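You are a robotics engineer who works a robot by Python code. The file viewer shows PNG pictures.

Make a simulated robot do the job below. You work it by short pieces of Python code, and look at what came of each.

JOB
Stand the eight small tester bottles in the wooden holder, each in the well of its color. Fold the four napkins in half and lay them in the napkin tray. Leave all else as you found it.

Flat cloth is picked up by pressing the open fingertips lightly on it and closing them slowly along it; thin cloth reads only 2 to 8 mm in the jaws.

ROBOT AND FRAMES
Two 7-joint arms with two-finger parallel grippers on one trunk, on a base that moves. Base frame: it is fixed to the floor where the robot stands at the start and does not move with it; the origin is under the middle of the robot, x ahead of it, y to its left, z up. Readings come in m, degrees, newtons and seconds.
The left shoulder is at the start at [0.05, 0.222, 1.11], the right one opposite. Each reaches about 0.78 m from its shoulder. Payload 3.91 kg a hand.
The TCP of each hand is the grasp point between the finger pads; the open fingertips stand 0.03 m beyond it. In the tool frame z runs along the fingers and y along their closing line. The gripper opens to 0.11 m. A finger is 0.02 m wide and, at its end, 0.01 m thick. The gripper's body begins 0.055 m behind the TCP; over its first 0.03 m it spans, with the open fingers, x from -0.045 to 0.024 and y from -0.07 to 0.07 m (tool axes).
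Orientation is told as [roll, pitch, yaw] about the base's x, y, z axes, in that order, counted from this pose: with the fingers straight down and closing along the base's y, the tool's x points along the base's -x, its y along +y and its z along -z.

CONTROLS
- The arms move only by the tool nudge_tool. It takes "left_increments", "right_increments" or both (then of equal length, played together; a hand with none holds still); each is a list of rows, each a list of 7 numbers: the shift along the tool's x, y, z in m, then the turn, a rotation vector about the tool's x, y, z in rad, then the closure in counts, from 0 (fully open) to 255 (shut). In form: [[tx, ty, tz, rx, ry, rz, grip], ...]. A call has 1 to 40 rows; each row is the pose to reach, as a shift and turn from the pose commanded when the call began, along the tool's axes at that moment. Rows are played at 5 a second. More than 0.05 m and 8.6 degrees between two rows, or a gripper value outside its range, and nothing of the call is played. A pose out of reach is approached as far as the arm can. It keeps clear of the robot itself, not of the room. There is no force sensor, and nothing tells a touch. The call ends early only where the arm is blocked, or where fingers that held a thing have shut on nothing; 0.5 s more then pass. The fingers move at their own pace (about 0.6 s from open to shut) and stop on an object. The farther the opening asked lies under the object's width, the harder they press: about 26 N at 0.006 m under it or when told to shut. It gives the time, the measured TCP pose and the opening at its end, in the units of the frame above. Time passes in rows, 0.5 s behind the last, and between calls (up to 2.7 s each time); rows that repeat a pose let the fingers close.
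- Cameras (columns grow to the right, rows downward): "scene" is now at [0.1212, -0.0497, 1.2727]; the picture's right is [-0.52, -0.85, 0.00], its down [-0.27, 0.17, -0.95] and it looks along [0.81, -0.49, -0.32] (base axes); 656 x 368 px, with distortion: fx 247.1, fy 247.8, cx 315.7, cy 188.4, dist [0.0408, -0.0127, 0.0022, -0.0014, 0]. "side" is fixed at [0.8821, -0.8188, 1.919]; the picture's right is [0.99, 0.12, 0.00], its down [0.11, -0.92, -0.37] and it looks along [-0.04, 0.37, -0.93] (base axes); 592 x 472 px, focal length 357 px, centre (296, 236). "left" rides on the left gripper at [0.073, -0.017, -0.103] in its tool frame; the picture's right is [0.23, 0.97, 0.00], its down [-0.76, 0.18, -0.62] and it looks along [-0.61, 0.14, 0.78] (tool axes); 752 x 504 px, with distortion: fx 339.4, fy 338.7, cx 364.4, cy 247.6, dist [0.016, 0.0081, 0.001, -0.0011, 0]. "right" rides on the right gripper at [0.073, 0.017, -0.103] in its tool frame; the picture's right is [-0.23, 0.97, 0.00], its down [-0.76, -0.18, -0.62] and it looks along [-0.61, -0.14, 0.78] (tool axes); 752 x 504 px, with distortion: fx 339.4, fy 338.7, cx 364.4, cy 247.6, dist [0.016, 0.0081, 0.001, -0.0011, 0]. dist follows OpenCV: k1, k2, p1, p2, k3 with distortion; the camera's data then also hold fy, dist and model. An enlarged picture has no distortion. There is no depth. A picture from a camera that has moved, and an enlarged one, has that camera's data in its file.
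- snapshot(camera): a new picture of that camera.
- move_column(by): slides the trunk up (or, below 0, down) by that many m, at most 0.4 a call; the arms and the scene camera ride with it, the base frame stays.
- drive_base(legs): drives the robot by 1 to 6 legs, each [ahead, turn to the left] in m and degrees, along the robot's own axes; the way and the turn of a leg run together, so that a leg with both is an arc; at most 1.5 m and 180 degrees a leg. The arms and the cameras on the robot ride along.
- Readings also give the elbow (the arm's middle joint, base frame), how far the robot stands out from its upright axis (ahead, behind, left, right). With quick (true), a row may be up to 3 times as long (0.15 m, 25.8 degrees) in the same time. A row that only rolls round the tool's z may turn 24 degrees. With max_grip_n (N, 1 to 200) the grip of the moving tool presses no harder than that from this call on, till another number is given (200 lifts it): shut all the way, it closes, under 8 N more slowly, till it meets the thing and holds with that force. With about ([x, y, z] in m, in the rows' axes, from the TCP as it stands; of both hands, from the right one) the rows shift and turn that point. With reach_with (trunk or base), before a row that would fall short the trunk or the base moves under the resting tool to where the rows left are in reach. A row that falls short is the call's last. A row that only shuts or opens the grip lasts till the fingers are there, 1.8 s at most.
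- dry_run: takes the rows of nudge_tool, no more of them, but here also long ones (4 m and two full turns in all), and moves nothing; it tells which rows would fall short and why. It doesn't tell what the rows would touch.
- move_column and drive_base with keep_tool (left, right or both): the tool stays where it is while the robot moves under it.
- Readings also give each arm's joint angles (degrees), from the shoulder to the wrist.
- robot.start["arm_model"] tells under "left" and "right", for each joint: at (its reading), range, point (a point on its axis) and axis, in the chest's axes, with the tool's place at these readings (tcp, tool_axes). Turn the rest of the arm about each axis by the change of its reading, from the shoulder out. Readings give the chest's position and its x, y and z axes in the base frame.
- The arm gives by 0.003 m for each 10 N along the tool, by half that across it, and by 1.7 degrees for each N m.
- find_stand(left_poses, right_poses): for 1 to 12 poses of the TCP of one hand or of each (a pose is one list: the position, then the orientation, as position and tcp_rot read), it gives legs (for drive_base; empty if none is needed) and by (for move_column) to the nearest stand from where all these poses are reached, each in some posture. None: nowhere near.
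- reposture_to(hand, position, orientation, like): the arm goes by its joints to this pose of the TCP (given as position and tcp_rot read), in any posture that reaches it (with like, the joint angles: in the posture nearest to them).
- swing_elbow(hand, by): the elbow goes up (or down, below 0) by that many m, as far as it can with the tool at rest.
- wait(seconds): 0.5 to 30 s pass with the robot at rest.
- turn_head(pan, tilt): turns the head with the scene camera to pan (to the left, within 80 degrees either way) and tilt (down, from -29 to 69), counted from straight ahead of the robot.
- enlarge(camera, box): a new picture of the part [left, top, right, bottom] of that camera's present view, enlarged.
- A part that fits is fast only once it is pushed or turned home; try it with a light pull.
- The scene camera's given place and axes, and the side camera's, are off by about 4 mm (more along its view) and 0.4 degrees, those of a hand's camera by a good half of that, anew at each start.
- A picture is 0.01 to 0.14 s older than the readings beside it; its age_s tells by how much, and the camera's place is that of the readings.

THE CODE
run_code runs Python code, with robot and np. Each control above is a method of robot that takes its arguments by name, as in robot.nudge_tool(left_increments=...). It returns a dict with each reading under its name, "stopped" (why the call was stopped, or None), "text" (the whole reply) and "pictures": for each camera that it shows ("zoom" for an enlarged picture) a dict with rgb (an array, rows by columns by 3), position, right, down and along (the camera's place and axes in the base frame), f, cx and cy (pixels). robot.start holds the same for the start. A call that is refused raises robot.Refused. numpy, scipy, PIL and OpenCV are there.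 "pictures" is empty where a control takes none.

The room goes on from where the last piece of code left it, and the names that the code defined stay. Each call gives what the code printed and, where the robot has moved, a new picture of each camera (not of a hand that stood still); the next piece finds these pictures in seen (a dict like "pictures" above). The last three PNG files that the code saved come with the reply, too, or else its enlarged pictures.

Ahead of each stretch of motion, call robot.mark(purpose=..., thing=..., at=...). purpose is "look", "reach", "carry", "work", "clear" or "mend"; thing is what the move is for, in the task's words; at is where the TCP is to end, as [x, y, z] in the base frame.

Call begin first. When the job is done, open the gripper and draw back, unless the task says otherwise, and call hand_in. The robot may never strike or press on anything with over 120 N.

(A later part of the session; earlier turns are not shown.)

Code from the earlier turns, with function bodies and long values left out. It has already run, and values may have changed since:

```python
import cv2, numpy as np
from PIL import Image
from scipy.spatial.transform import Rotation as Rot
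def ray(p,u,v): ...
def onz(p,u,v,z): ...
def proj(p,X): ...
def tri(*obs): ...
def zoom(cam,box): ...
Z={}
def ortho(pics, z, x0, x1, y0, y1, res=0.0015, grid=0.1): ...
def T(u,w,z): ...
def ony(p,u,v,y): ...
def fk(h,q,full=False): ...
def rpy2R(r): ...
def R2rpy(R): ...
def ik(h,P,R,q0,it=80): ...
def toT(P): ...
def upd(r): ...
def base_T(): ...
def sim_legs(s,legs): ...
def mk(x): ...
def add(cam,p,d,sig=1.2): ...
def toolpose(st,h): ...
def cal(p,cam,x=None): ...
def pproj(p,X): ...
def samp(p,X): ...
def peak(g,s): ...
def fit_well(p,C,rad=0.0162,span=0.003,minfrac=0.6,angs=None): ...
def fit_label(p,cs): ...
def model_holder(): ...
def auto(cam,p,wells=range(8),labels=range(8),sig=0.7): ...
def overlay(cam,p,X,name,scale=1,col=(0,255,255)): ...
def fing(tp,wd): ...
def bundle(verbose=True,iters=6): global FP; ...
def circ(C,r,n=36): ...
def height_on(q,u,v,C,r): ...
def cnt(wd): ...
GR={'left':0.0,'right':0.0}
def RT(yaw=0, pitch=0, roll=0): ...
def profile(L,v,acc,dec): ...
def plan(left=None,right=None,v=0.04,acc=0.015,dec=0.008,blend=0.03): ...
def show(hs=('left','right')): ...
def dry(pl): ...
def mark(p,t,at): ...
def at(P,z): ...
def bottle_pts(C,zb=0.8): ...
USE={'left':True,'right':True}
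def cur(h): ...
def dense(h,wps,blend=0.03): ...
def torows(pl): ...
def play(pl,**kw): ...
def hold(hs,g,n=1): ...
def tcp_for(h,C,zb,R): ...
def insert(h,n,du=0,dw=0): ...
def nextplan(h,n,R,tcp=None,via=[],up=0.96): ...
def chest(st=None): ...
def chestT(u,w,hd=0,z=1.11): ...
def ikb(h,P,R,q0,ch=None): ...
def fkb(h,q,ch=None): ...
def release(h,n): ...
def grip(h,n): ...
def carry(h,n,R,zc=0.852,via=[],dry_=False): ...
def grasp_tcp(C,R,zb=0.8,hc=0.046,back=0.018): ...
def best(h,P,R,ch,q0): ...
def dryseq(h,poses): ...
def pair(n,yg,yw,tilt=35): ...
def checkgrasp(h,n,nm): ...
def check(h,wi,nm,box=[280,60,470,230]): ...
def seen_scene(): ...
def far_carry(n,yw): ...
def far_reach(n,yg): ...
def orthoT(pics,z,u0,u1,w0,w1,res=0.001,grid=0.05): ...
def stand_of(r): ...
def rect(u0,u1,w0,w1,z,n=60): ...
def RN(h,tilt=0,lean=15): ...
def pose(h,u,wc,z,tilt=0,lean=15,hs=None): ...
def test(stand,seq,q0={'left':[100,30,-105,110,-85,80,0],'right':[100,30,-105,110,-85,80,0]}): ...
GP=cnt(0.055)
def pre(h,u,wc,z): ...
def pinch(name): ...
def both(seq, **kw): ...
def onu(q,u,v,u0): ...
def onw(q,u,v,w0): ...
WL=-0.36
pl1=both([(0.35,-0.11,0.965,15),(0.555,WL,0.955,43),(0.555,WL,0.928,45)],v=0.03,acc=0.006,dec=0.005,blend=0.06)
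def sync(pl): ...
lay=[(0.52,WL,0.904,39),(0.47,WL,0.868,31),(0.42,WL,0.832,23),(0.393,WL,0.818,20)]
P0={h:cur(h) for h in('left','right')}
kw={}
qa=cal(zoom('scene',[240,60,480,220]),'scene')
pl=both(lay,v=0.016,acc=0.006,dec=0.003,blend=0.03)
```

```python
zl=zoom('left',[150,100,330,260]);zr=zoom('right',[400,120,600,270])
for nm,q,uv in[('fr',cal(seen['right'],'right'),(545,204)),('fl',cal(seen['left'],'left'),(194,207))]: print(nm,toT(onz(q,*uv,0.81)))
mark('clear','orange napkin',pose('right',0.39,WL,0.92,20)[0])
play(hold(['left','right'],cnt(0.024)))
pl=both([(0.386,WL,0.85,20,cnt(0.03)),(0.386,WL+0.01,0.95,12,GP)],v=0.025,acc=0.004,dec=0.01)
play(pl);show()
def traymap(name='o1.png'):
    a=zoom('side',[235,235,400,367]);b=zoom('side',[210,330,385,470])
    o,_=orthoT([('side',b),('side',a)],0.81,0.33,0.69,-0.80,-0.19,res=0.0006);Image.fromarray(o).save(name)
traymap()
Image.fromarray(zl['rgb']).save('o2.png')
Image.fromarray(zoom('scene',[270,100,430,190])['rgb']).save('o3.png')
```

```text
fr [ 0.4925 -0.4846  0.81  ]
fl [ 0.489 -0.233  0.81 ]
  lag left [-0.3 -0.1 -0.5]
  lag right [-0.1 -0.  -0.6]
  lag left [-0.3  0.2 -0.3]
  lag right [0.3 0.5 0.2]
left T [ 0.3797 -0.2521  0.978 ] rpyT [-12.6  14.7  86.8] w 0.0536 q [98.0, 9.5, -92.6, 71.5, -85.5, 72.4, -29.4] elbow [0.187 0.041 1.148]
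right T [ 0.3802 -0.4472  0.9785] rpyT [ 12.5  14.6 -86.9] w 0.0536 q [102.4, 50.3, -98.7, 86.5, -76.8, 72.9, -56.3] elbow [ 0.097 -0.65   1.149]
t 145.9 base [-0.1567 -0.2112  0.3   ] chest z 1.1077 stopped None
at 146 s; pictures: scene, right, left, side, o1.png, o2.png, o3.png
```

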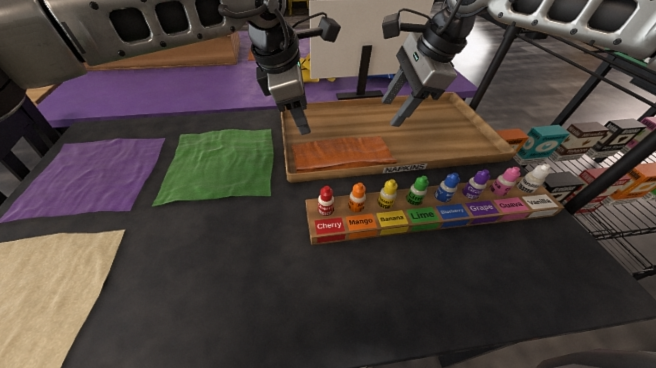

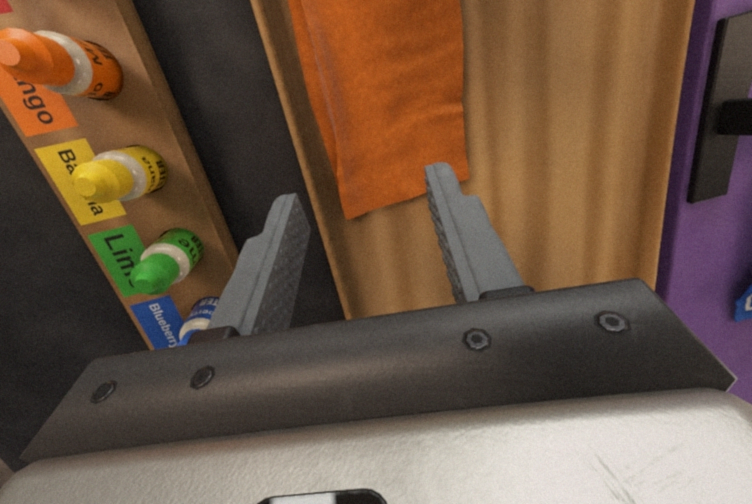

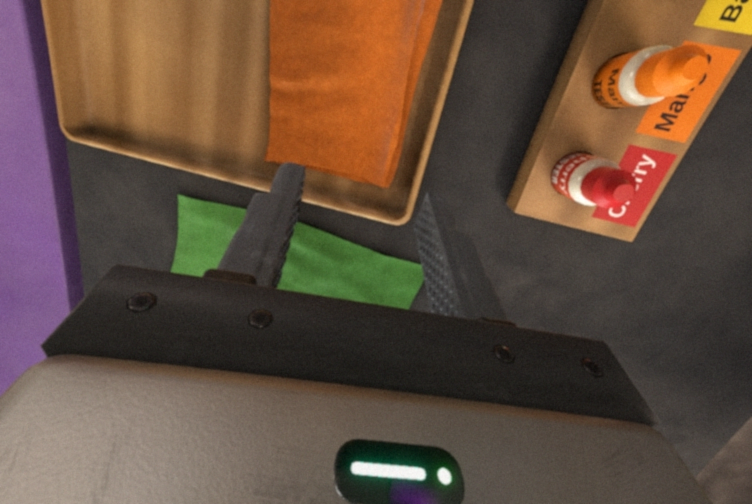

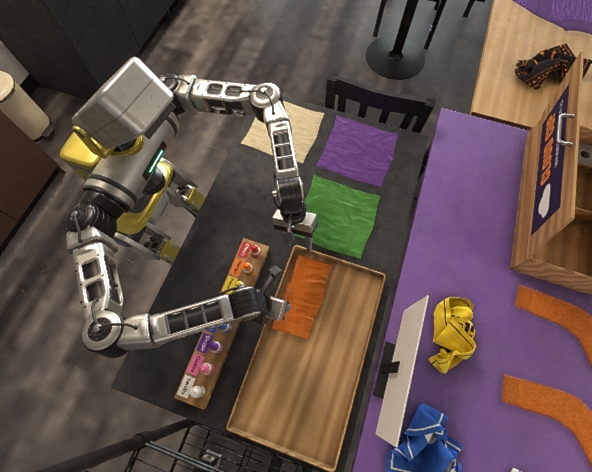

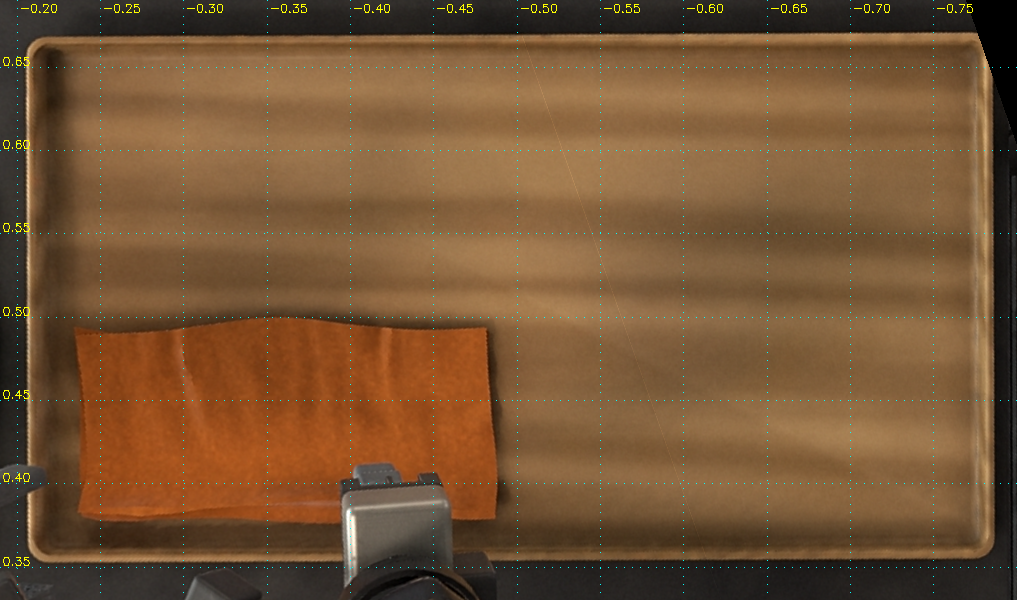

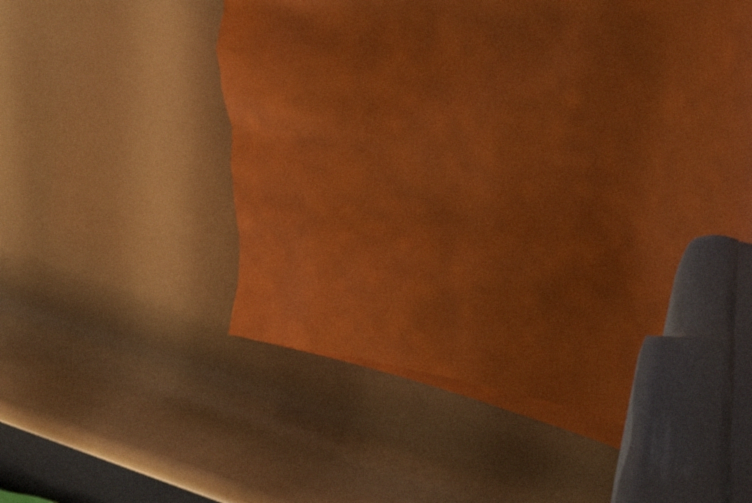

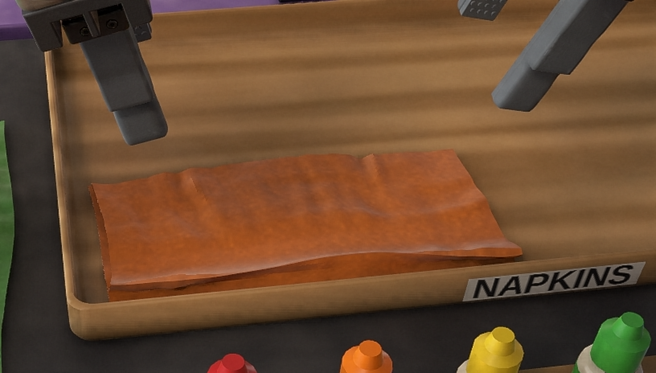

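```python
def bright(p,name,g=1.6):
    Image.fromarray(np.clip(p['rgb'].astype(float)*g,0,255).astype(np.uint8)).save(name)
Z['f1']=zoom('scene',[280,132,350,176]);bright(Z['f1'],'o1.png')
Z['f2']=zoom('right',[300,110,490,235]);bright(Z['f2'],'o2.png')
Z['f3']=zoom('left',[255,90,435,210]);bright(Z['f3'],'o3.png')
```

```text
at 146 s; pictures: o1.png, o2.png, o3.png
```

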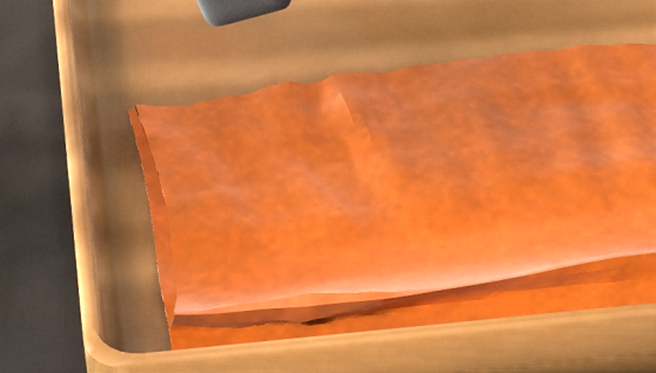

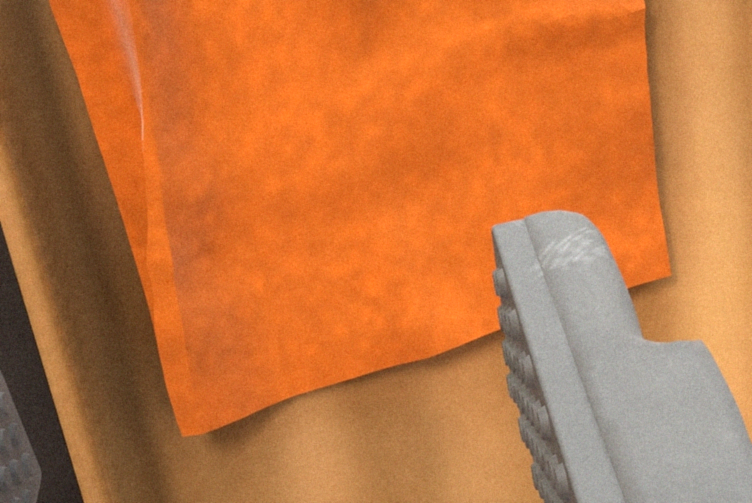

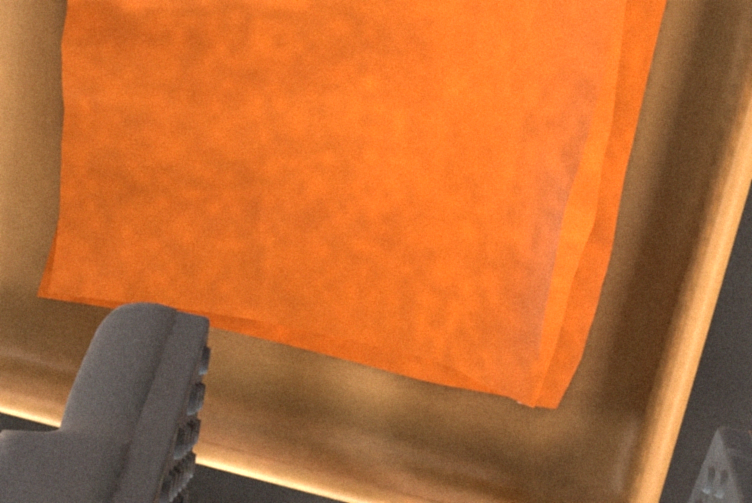

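```python
mark('reach','green napkin',pose('right',0.451,-0.054,0.803)[0])
r=upd(robot.move_column(by=-0.06));print(r['stopped'])
r=upd(robot.drive_base(legs=[[0.07,0]]));print(r['stopped']);USE['left']=USE['right']=False;show()
GP=cnt(0.036)
def reach_plan(uc,wc,via=[]):
    uu={'left':uc+0.0015,'right':uc-0.0015}
    return plan(**{h:[pose(h,*v_)+(GP,) for v_ in via]+[pre(h,uu[h],wc,0.87),pre(h,uu[h],wc,0.812)] for h in uu},v=0.036,blend=0.04)
pl=reach_plan(0.4525,-0.054);dry(pl)
```

```text
None
stopped in leg 1: the robot was blocked (the scanner: something stands in the base's way); the commanded pose is now the measured one
left T [ 0.4252 -0.2518  0.9183] rpyT [-12.6  14.7  86.9] w 0.0536 q [98.1, 9.5, -92.7, 71.5, -85.5, 72.3, -29.4] elbow [0.232 0.041 1.089]
right T [ 0.4254 -0.4475  0.9182] rpyT [ 12.6  14.6 -86.9] w 0.0536 q [102.3, 50.4, -98.7, 86.6, -76.9, 72.8, -56.2] elbow [ 0.142 -0.65   1.088]
t 150.5 base [-0.1098 -0.2108  0.4   ] chest z 1.0477 stopped stopped in leg 1: the robot was blocked (the scanner: something stands in the base's way); the commanded pose is now the measured one
dry {'left': 14, 'right': 14} every row is in reach
at 150 s; pictures: scene, right, left, side
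```

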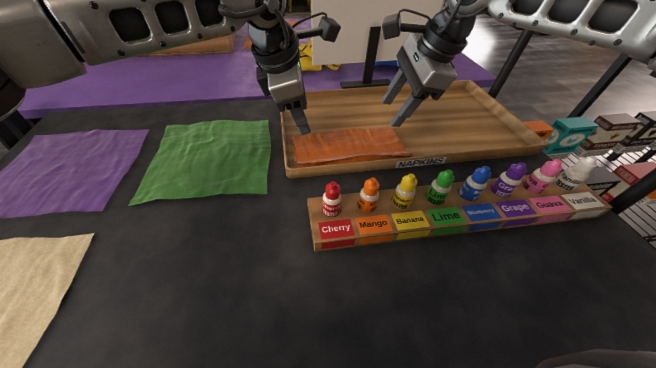

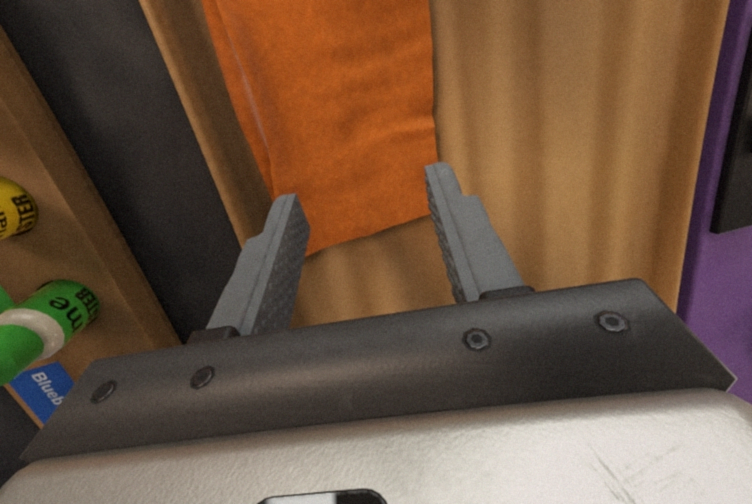

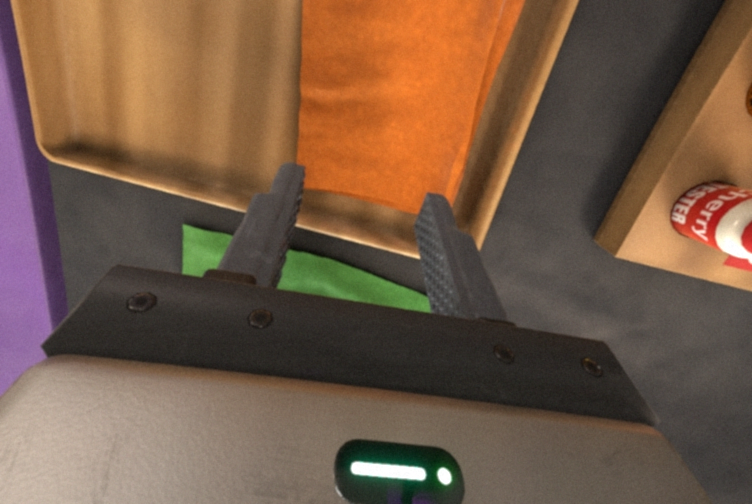

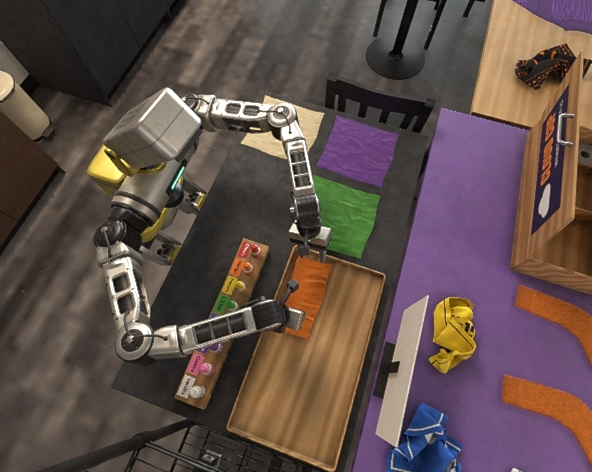

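```python
def dryboth(seq):
    kw={}
    for h in('left','right'):
        P0,Rr=cur(h)
        kw[h+'_increments']=[[float(a) for a in np.r_[Rr.T@(P-P0),Rot.from_matrix(Rr.T@R).as_rotvec()]]+[int(GR[h])] for P,R in [pose(h,*s) for s in seq]]
    print(robot.dry_run(**kw)['text'])
for us,tl_ in((0.645,55),(0.645,60),(0.635,55)):
    dryboth([(0.4525,-0.054,0.802,0),(0.46,-0.06,0.96,5),(us-0.02,WL,0.96,tl_-3),(us,WL,0.93,tl_),(0.62,WL,0.912,50),(0.59,WL,0.887,44),(0.555,WL,0.85,37),(0.53,WL,0.821,32)])
for k in range(len(pl['left'])): print((toT(pl['right'][k][0]+0.03*pl['right'][k][1][:,2])).round(3),end=' ')
mark('reach','green napkin',pose('right',0.451,-0.054,0.803)[0])
play(pl);show()
def handmap(uc,wc,name='o1.png',z=0.803):
    pl_=robot.snapshot(camera='left')['pictures']['left'];pr_=robot.snapshot(camera='right')['pictures']['right']
    o,_=orthoT([('left',pl_)],z,uc-0.15,uc+0.15,wc,wc+0.15,grid=0.025);o2,_=orthoT([('right',pr_)],z,uc-0.15,uc+0.15,wc-0.15,wc,grid=0.025)
    Image.fromarray(cv2.resize(np.concatenate([o,o2],1),None,fx=2.6,fy=2.6)).save(name)
handmap(0.4525,-0.054)
```

```text
every row is in reach
every row is in reach
every row is in reach
[ 0.432 -0.432  0.889] [ 0.433 -0.411  0.888] [ 0.436 -0.379  0.886] [ 0.438 -0.345  0.883] [ 0.44  -0.312  0.881] [ 0.442 -0.278  0.879] [ 0.444 -0.245  0.877] [ 0.447 -0.211  0.874] [ 0.449 -0.178  0.872] [ 0.45  -0.152  0.864] [ 0.451 -0.144  0.846] [ 0.451 -0.144  0.828] [ 0.451 -0.144  0.816] [ 0.451 -0.144  0.812]   lag left [-0.2 -0.2 -0.3]
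  lag right [-0.  -0.   0.4]
left T [0.4538 0.0435 0.8407] rpyT [-0.1 14.8 90. ] w 0.0376 q [87.6, 39.3, -90.3, 62.2, -77.0, 81.9, -68.6] elbow [0.18  0.185 1.037]
right T [ 0.451  -0.1518  0.8414] rpyT [ -0.1  15.1 -90.1] w 0.0376 q [90.5, -4.1, -98.0, 41.3, -72.6, 74.6, -46.6] elbow [ 0.235 -0.391  1.047]
t 153.7 base [-0.1098 -0.2108  0.4   ] chest z 1.0472 stopped None
at 154 s; pictures: scene, right, left, side, o1.png
```

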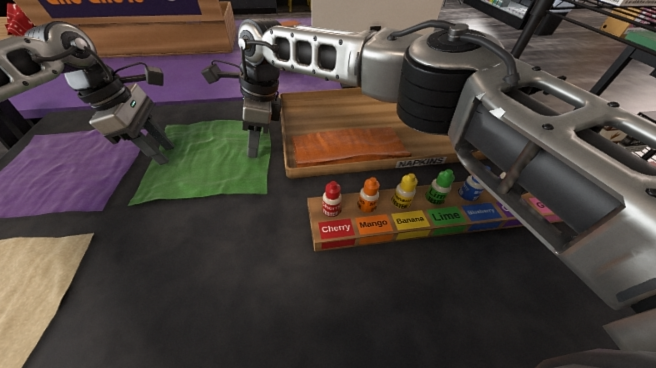

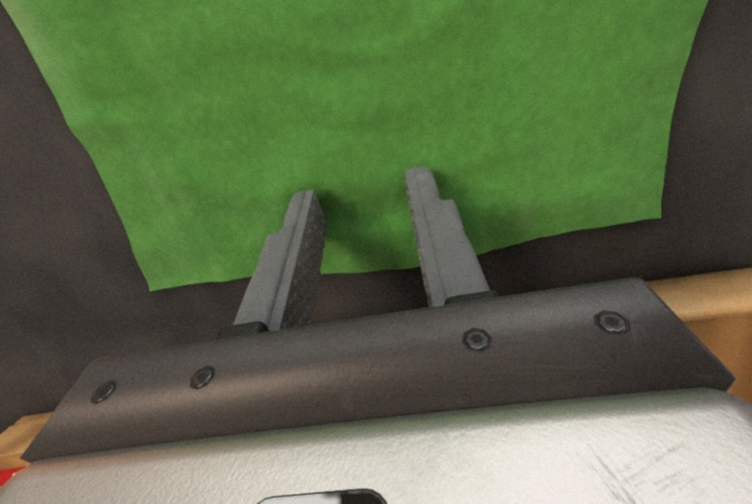

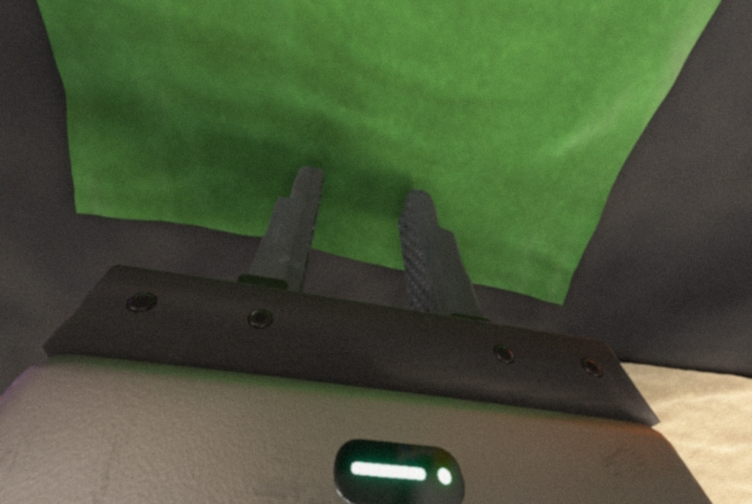

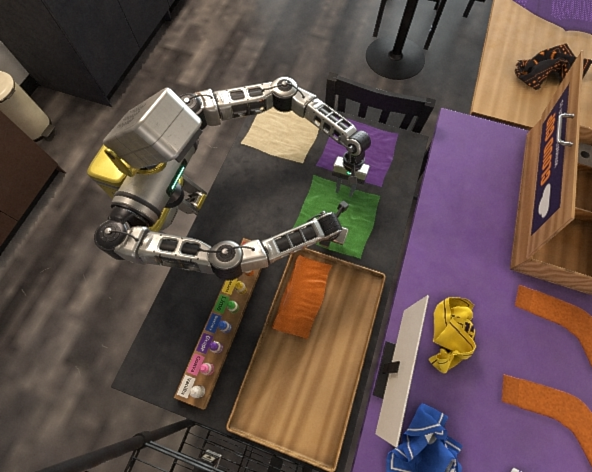

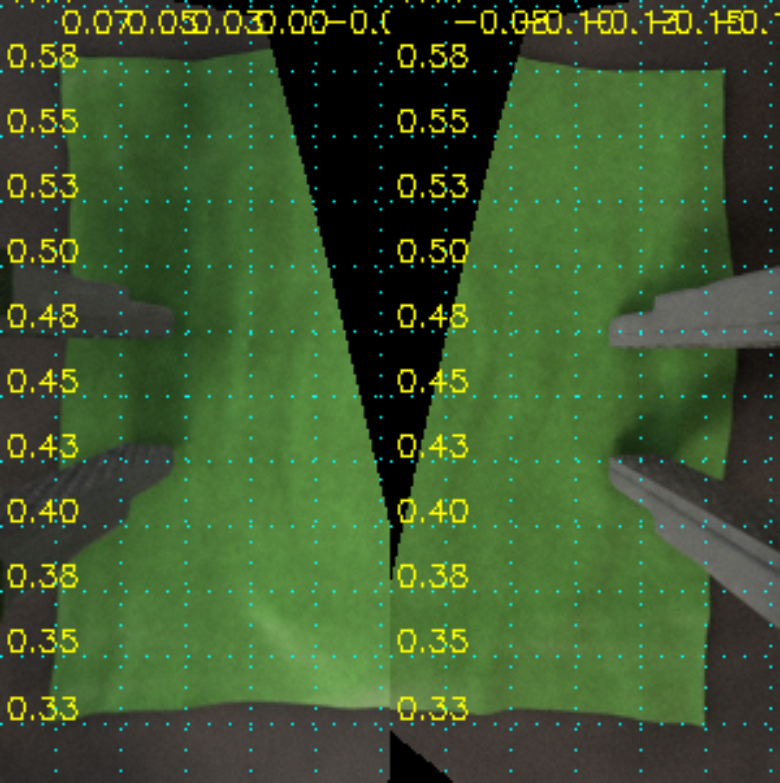

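```python
def press(name,uc,wc):
    uu={'left':uc+0.0012,'right':uc-0.0015}
    mark('reach',name+' napkin',pose('right',uu['right'],wc,0.802)[0])
    play(plan(**{h:[pre(h,uu[h],wc,0.8018)] for h in uu},v=0.005,acc=0.004,dec=0.0012))
def pinch(name):
    mark('work',name+' napkin: pinch its midline',cur('right')[0])
    gs=[cnt(w_) for w_ in (0.028,0.021,0.0135)]+[255]
    play({h:[(cur(h)[0],cur(h)[1],g) for g in gs] for h in('left','right')},max_grip_n=25);show()
    zoom('left',[240,100,500,270]);zoom('right',[230,100,490,270])
press('green',0.4525,-0.054);pinch('green')
zoom('scene',[110,90,300,215]);
```

```text
lag left [-0.5  0.   1.5]
  lag right [0.1 0.1 2.1]
  lag left [ 0.  -0.1  1.4]
  lag right [0.2 0.5 2.1]
left T [0.4537 0.0436 0.8322] rpyT [ 0.  14.8 90.1] w 0.0 q [87.9, 39.1, -92.6, 61.8, -75.7, 80.3, -69.1] elbow [0.181 0.184 1.037]
right T [ 0.4512 -0.1512  0.8329] rpyT [ -0.1  15.2 -90.1] w 0.0017 q [89.6, -4.4, -98.2, 40.7, -72.8, 73.9, -47.0] elbow [ 0.235 -0.39   1.042]
t 157.5 base [-0.1098 -0.2108  0.4   ] chest z 1.0463 stopped None
at 158 s; pictures: scene, right, left, side, 315_zoom.png, 316_zoom.png, 317_zoom.png
```

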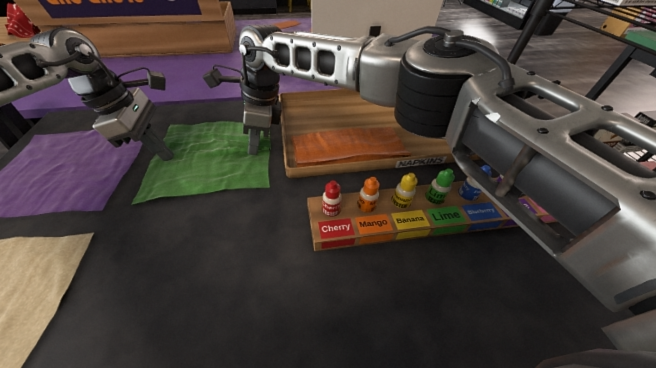

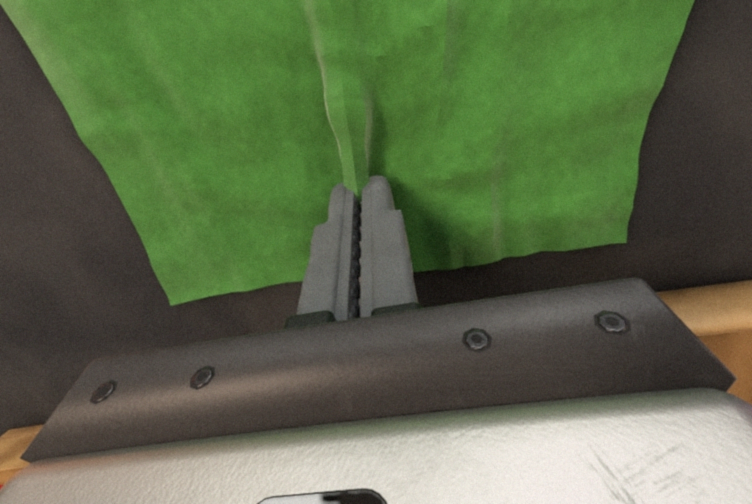

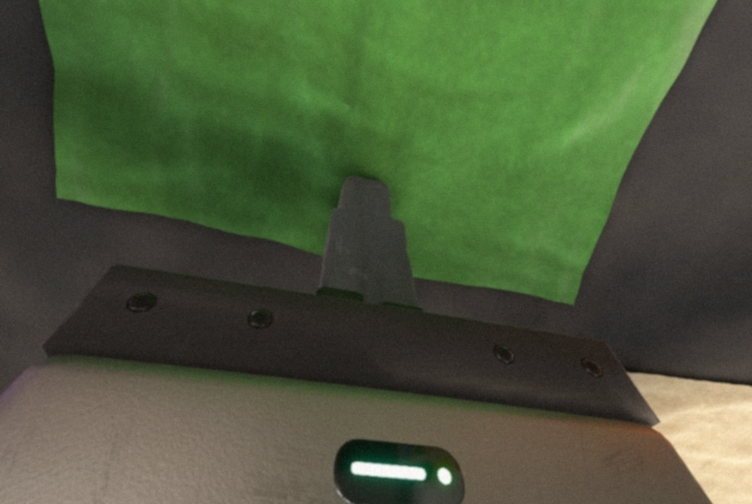

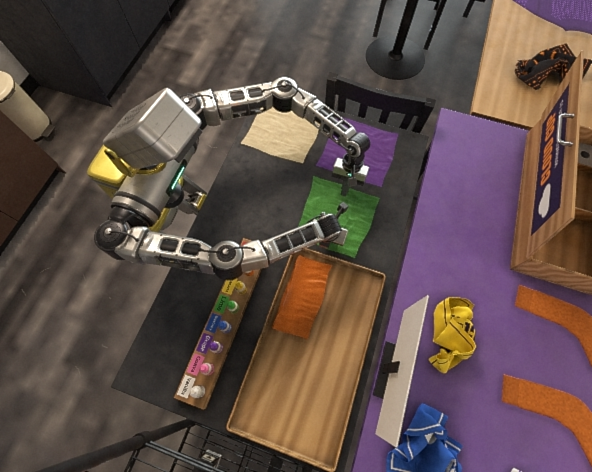

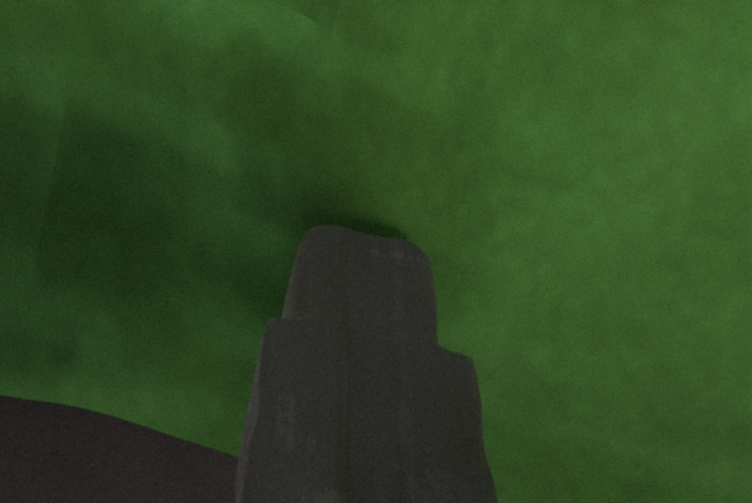

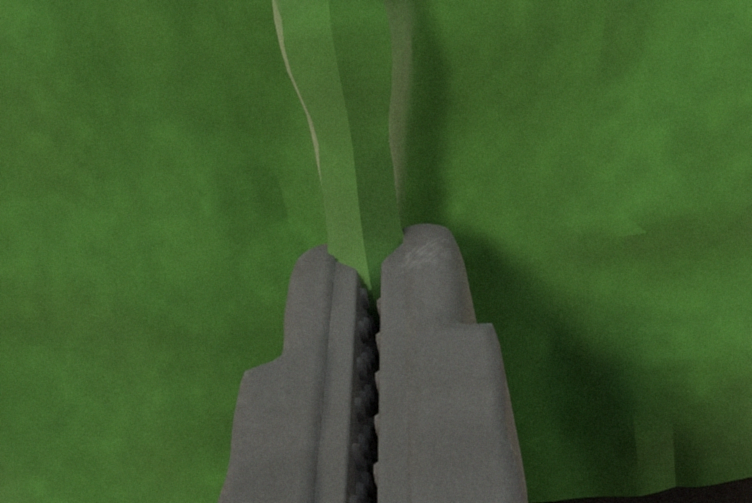

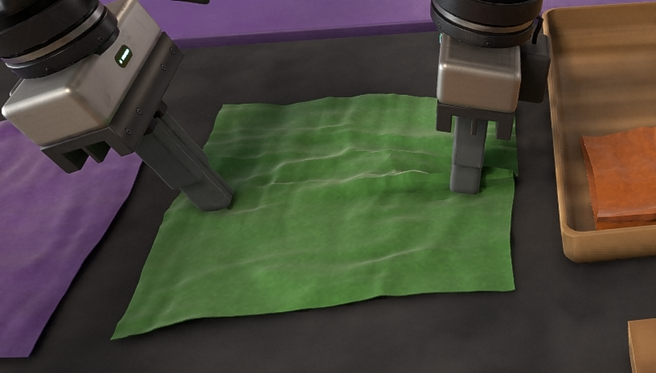

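```python
rc=cal(seen['right'],'right');lc=cal(seen['left'],'left')
for nm,q,uv in[('nr',rc,(170,305)),('fr',rc,(626,241)),('fl',lc,(57,197)),('nl',lc,(573,303))]: print(nm,toT(onz(q,*uv,0.803)))
GP=cnt(0.052)
P,R=pose('left',0.4537,-0.054,0.812)
mark('mend','green napkin: the left pinch missed',P)
P0=cur('left')[0]
play({'left':[(P0+(P-P0)*0.5,R,255),(P,R,255),(P+[0,0,0.0005],R,GP)]});show(['left'])
handmap(0.4525,-0.054)
```

```text
nr [ 0.3387 -0.18    0.803 ]
fr [ 0.5584 -0.1861  0.803 ]
fl [0.5816 0.064  0.803 ]
nl [0.3274 0.0714 0.803 ]
  lag left [-0.6 -0.5  0. ]
left T [0.4531 0.0433 0.8415] rpyT [-0.2 14.7 90. ] w 0.0526 q [88.9, 39.4, -92.4, 62.5, -75.7, 81.1, -68.5] elbow [0.18  0.186 1.041]
t 158.4 base [-0.1098 -0.2108  0.4   ] chest z 1.0463 stopped None
at 158 s; pictures: scene, left, side, o1.png
```

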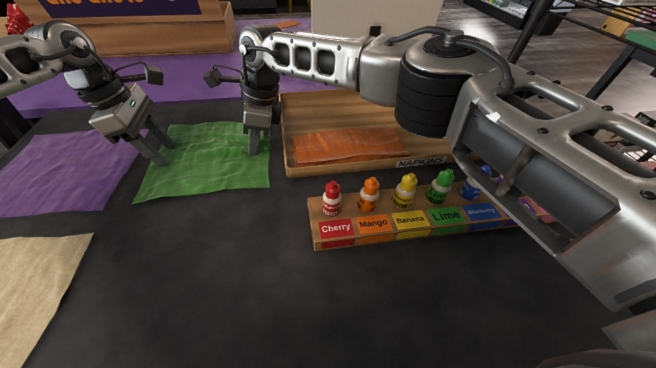

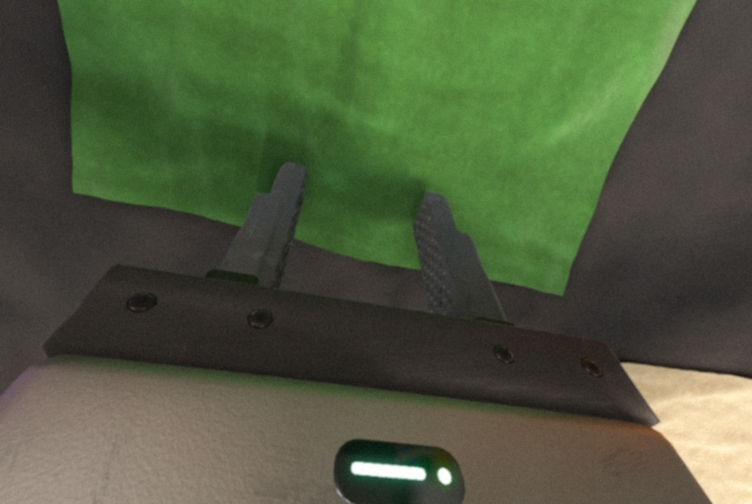

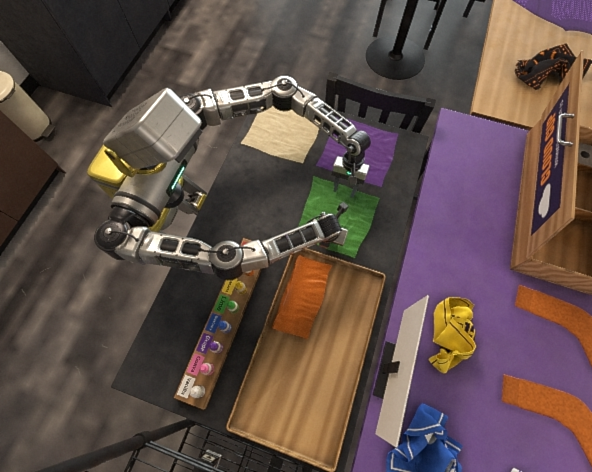

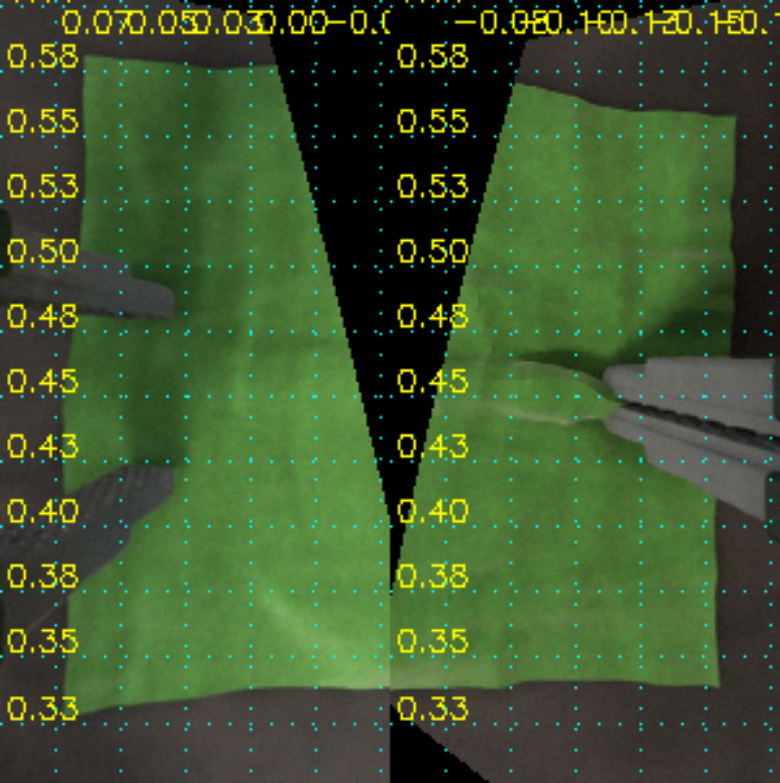

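```python
P,R=pose('left',0.454,-0.054,0.801)
mark('mend','green napkin: pinch again with the left hand',P)
play(plan(left=[(P,R,GP)],v=0.005,acc=0.004,dec=0.0012))
gs=[cnt(w_) for w_ in (0.045,0.038,0.031,0.025,0.019,0.0135)]+[255]
play({'left':[(cur('left')[0],cur('left')[1],g) for g in gs]},max_grip_n=25);show()
zoom('left',[240,100,500,270]);zoom('scene',[110,90,300,215]);
```

```text
lag left [-0.  -0.4  2.3]
  lag left [-0.8 -2.3  3.1]
left T [0.4532 0.0414 0.8331] rpyT [ 0.  15.3 90. ] w 0.0019 q [87.7, 39.1, -92.2, 61.9, -75.5, 80.3, -69.1] elbow [0.181 0.184 1.036]
right T [ 0.4511 -0.1512  0.8329] rpyT [ -0.1  15.3 -90.1] w 0.0017 q [89.6, -4.4, -98.2, 40.7, -72.9, 73.9, -46.9] elbow [ 0.235 -0.39   1.042]
t 162.9 base [-0.1098 -0.2108  0.4   ] chest z 1.0463 stopped None
at 163 s; pictures: scene, left, side, 325_zoom.png, 326_zoom.png
```

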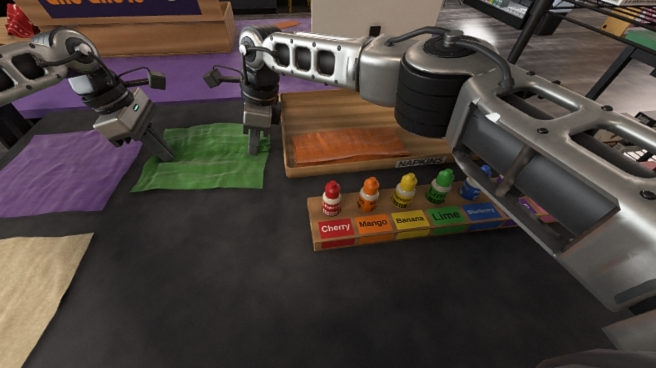

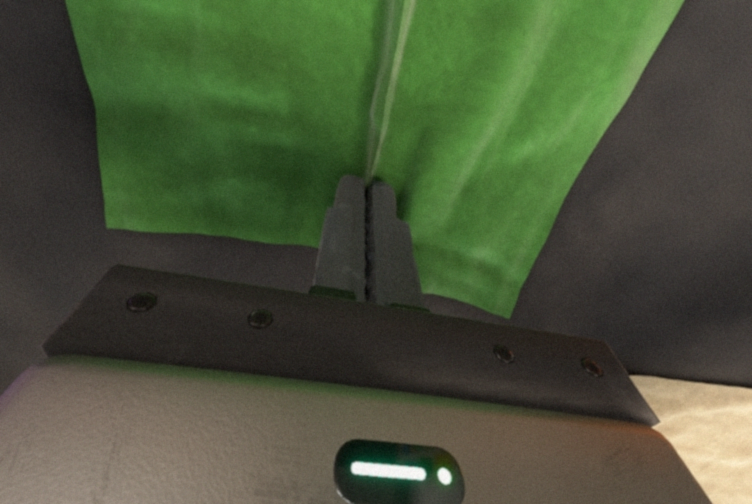

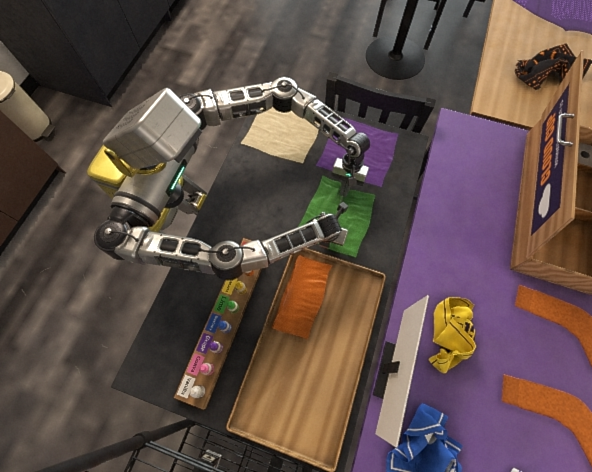

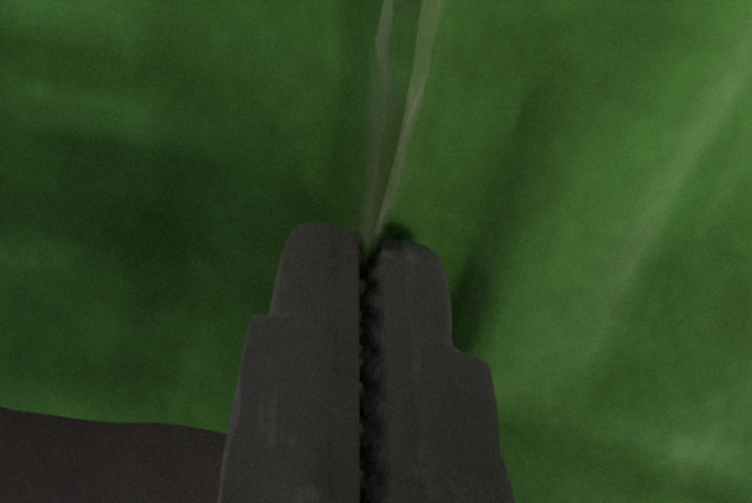

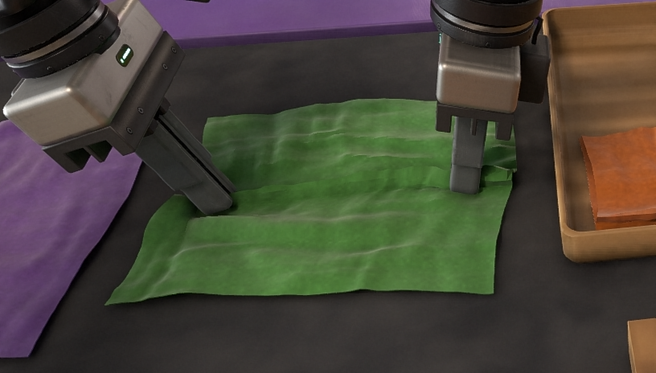

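```python
lc=cal(seen['left'],'left')
for nm,q,uv in[('fl',lc,(106,227)),('nl',lc,(511,318))]: print(nm,toT(onz(q,*uv,0.803)))
handmap(0.4525,-0.054)
a=zoom('side',[280,165,400,265]);o,_=orthoT([('side',a)],0.803,0.30,0.60,-0.21,0.10,res=0.0005,grid=0.05);Image.fromarray(o).save('o2.png')
```

```text
fl [0.5635 0.072  0.803 ]
nl [0.3569 0.0852 0.803 ]
at 163 s; pictures: o1.png, o2.png
```

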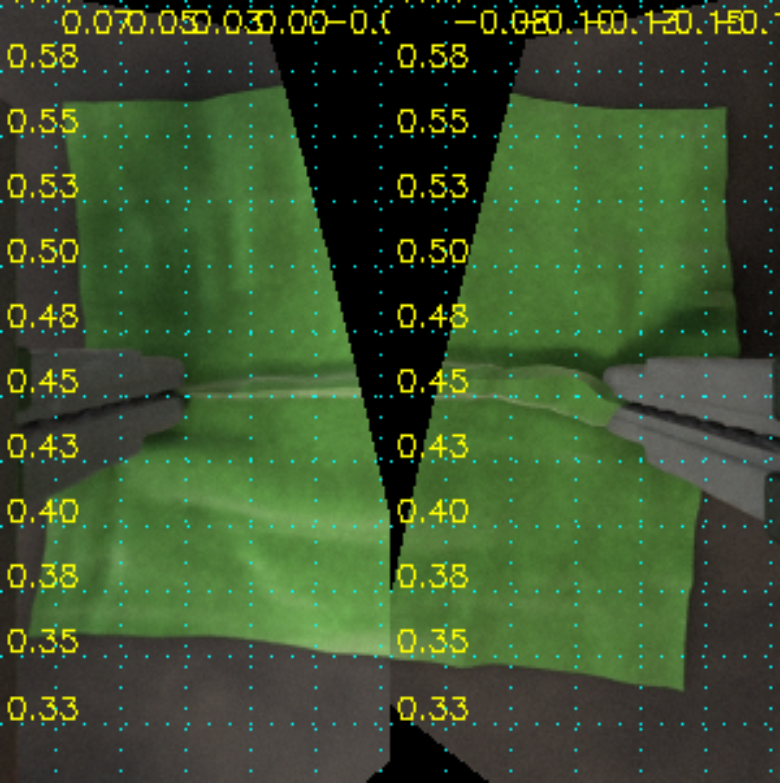

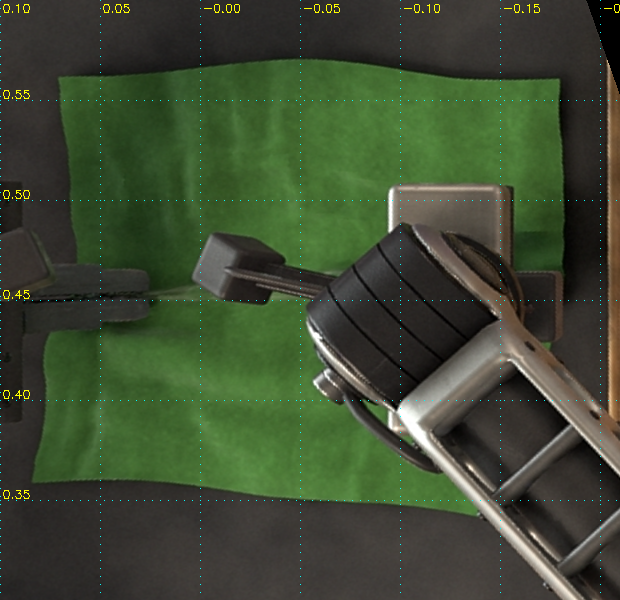

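```python
pl=both([(0.4525,-0.054,0.87,0),(0.46,-0.058,0.958,3)],v=0.018,acc=0.004,dec=0.006)
mark('work','green napkin: lift it so that it folds in half',pl['right'][-1][0])
play(pl);show()
za=zoom('scene',[80,40,330,200]);zb=zoom('side',[285,150,405,265]);
```

```text
lag left [ 0.5 -0.9  0.4]
  lag right [-0.1  0.4  0.6]
left T [0.459  0.0389 0.9873] rpyT [-3.  14.9 89.3] w 0.0019 q [102.4, 36.5, -87.4, 57.8, -73.9, 95.3, -66.5] elbow [0.183 0.173 1.101]
right T [ 0.4584 -0.1554  0.9875] rpyT [  2.8  15.3 -89.4] w 0.0017 q [104.3, -6.7, -92.1, 33.7, -69.2, 87.5, -48.3] elbow [ 0.224 -0.378  1.118]
t 165.8 base [-0.1098 -0.2108  0.4   ] chest z 1.0463 stopped None
at 167 s; pictures: scene, right, left, side, 332_zoom.png, 333_zoom.png
```

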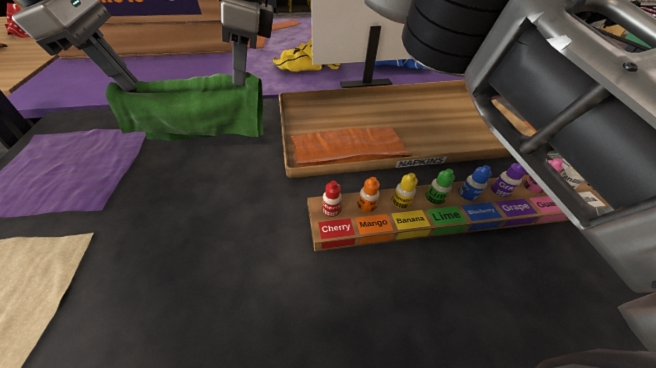

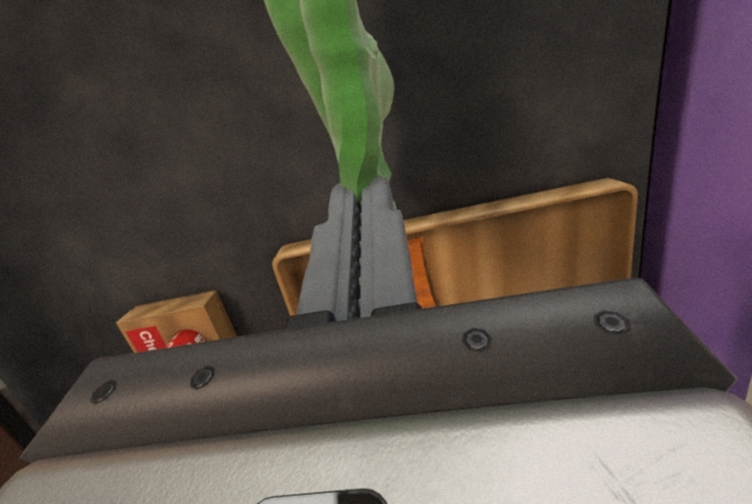

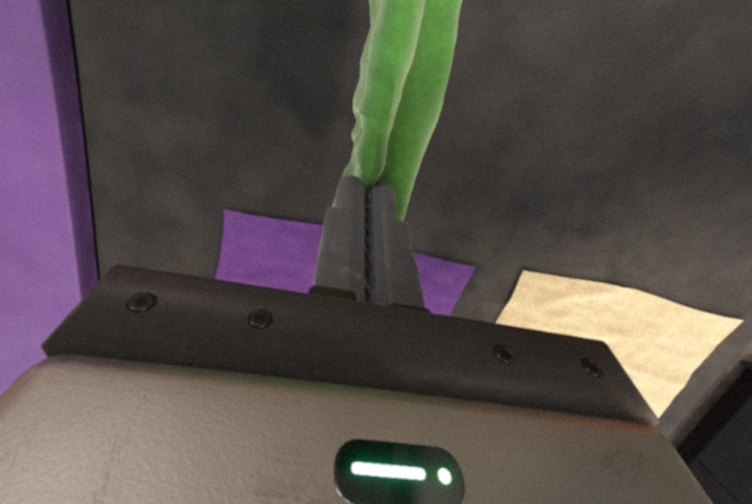

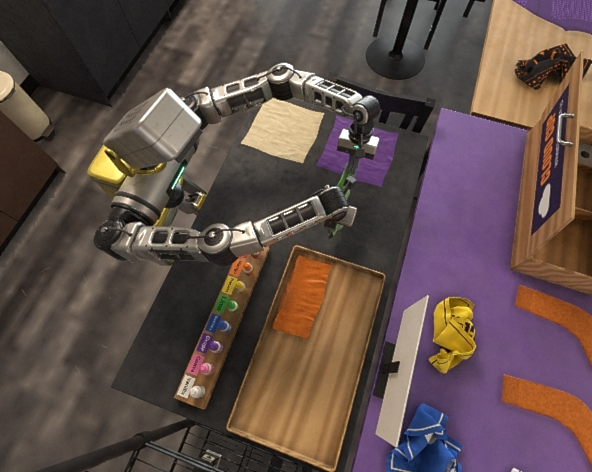

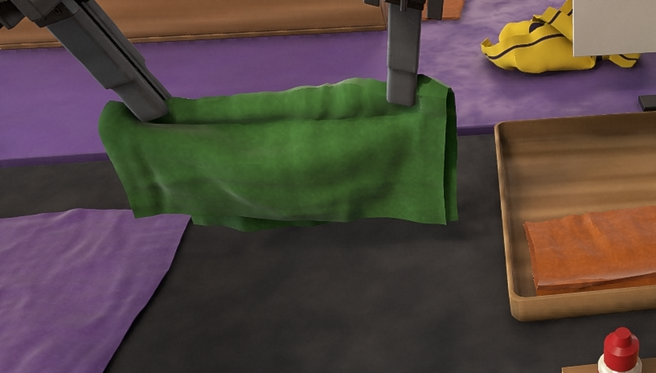

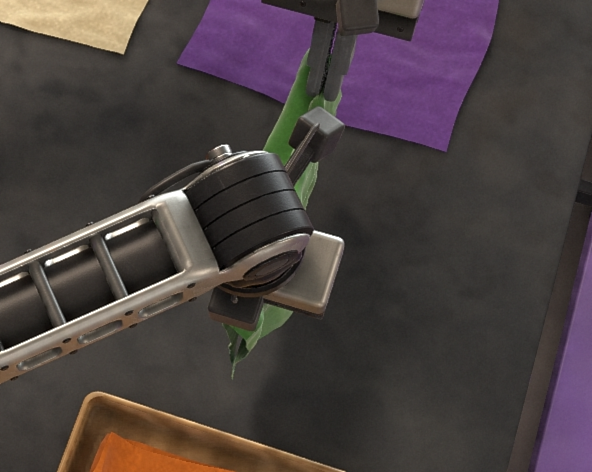

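```python
qa=cal(za,'scene');qb=cal(zb,'side')
for uv in((445,223),(457,221)):
    X,e=tri((qa,*uv),(qb,232,377));print(toT(X),e)
print('left near',onu(qa,135,217,0.445),'far layer low',onu(qa,243,231,0.465),onu(qa,192,222,0.465))
pl1=both([(0.54,-0.20,0.968,28),(0.635,WL,0.965,53),(0.645,WL,0.935,56)],v=0.028,acc=0.005,dec=0.004,blend=0.04)
dry(pl1)
mark('carry','green napkin to the napkin tray',pl1['right'][-1][0])
play(pl1);show()
za=zoom('scene',[240,30,460,180]);zb=zoom('side',[285,235,425,365]);
```

```text
[ 0.4623 -0.1641  0.8346] [0.0046, 0.0046]
[ 0.4617 -0.171   0.8384] [0.0003, 0.0003]
left near [0.445  0.0846 0.8795] far layer low [0.465  0.019  0.8436] [0.465  0.0563 0.8571]
dry {'left': 20, 'right': 20} every row is in reach
  lag left [ 0.2 -0.5  0.5]
  lag right [-0.2  0.2 -0.3]
left T [ 0.6212 -0.2627  0.9517] rpyT [-56.9   8.2  77.3] w 0.0019 q [92.6, -8.6, -96.9, 29.7, -111.1, 36.5, -45.4] elbow [ 0.23  -0.052  1.059]
right T [ 0.6208 -0.4576  0.9509] rpyT [ 56.6   8.3 -77.4] w 0.0018 q [92.6, 36.0, -94.1, 56.8, -91.6, 32.1, -74.5] elbow [ 0.193 -0.591  1.058]
t 172.1 base [-0.1098 -0.2108  0.4   ] chest z 1.0481 stopped None
at 173 s; pictures: scene, right, left, side, 337_zoom.png, 338_zoom.png
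```

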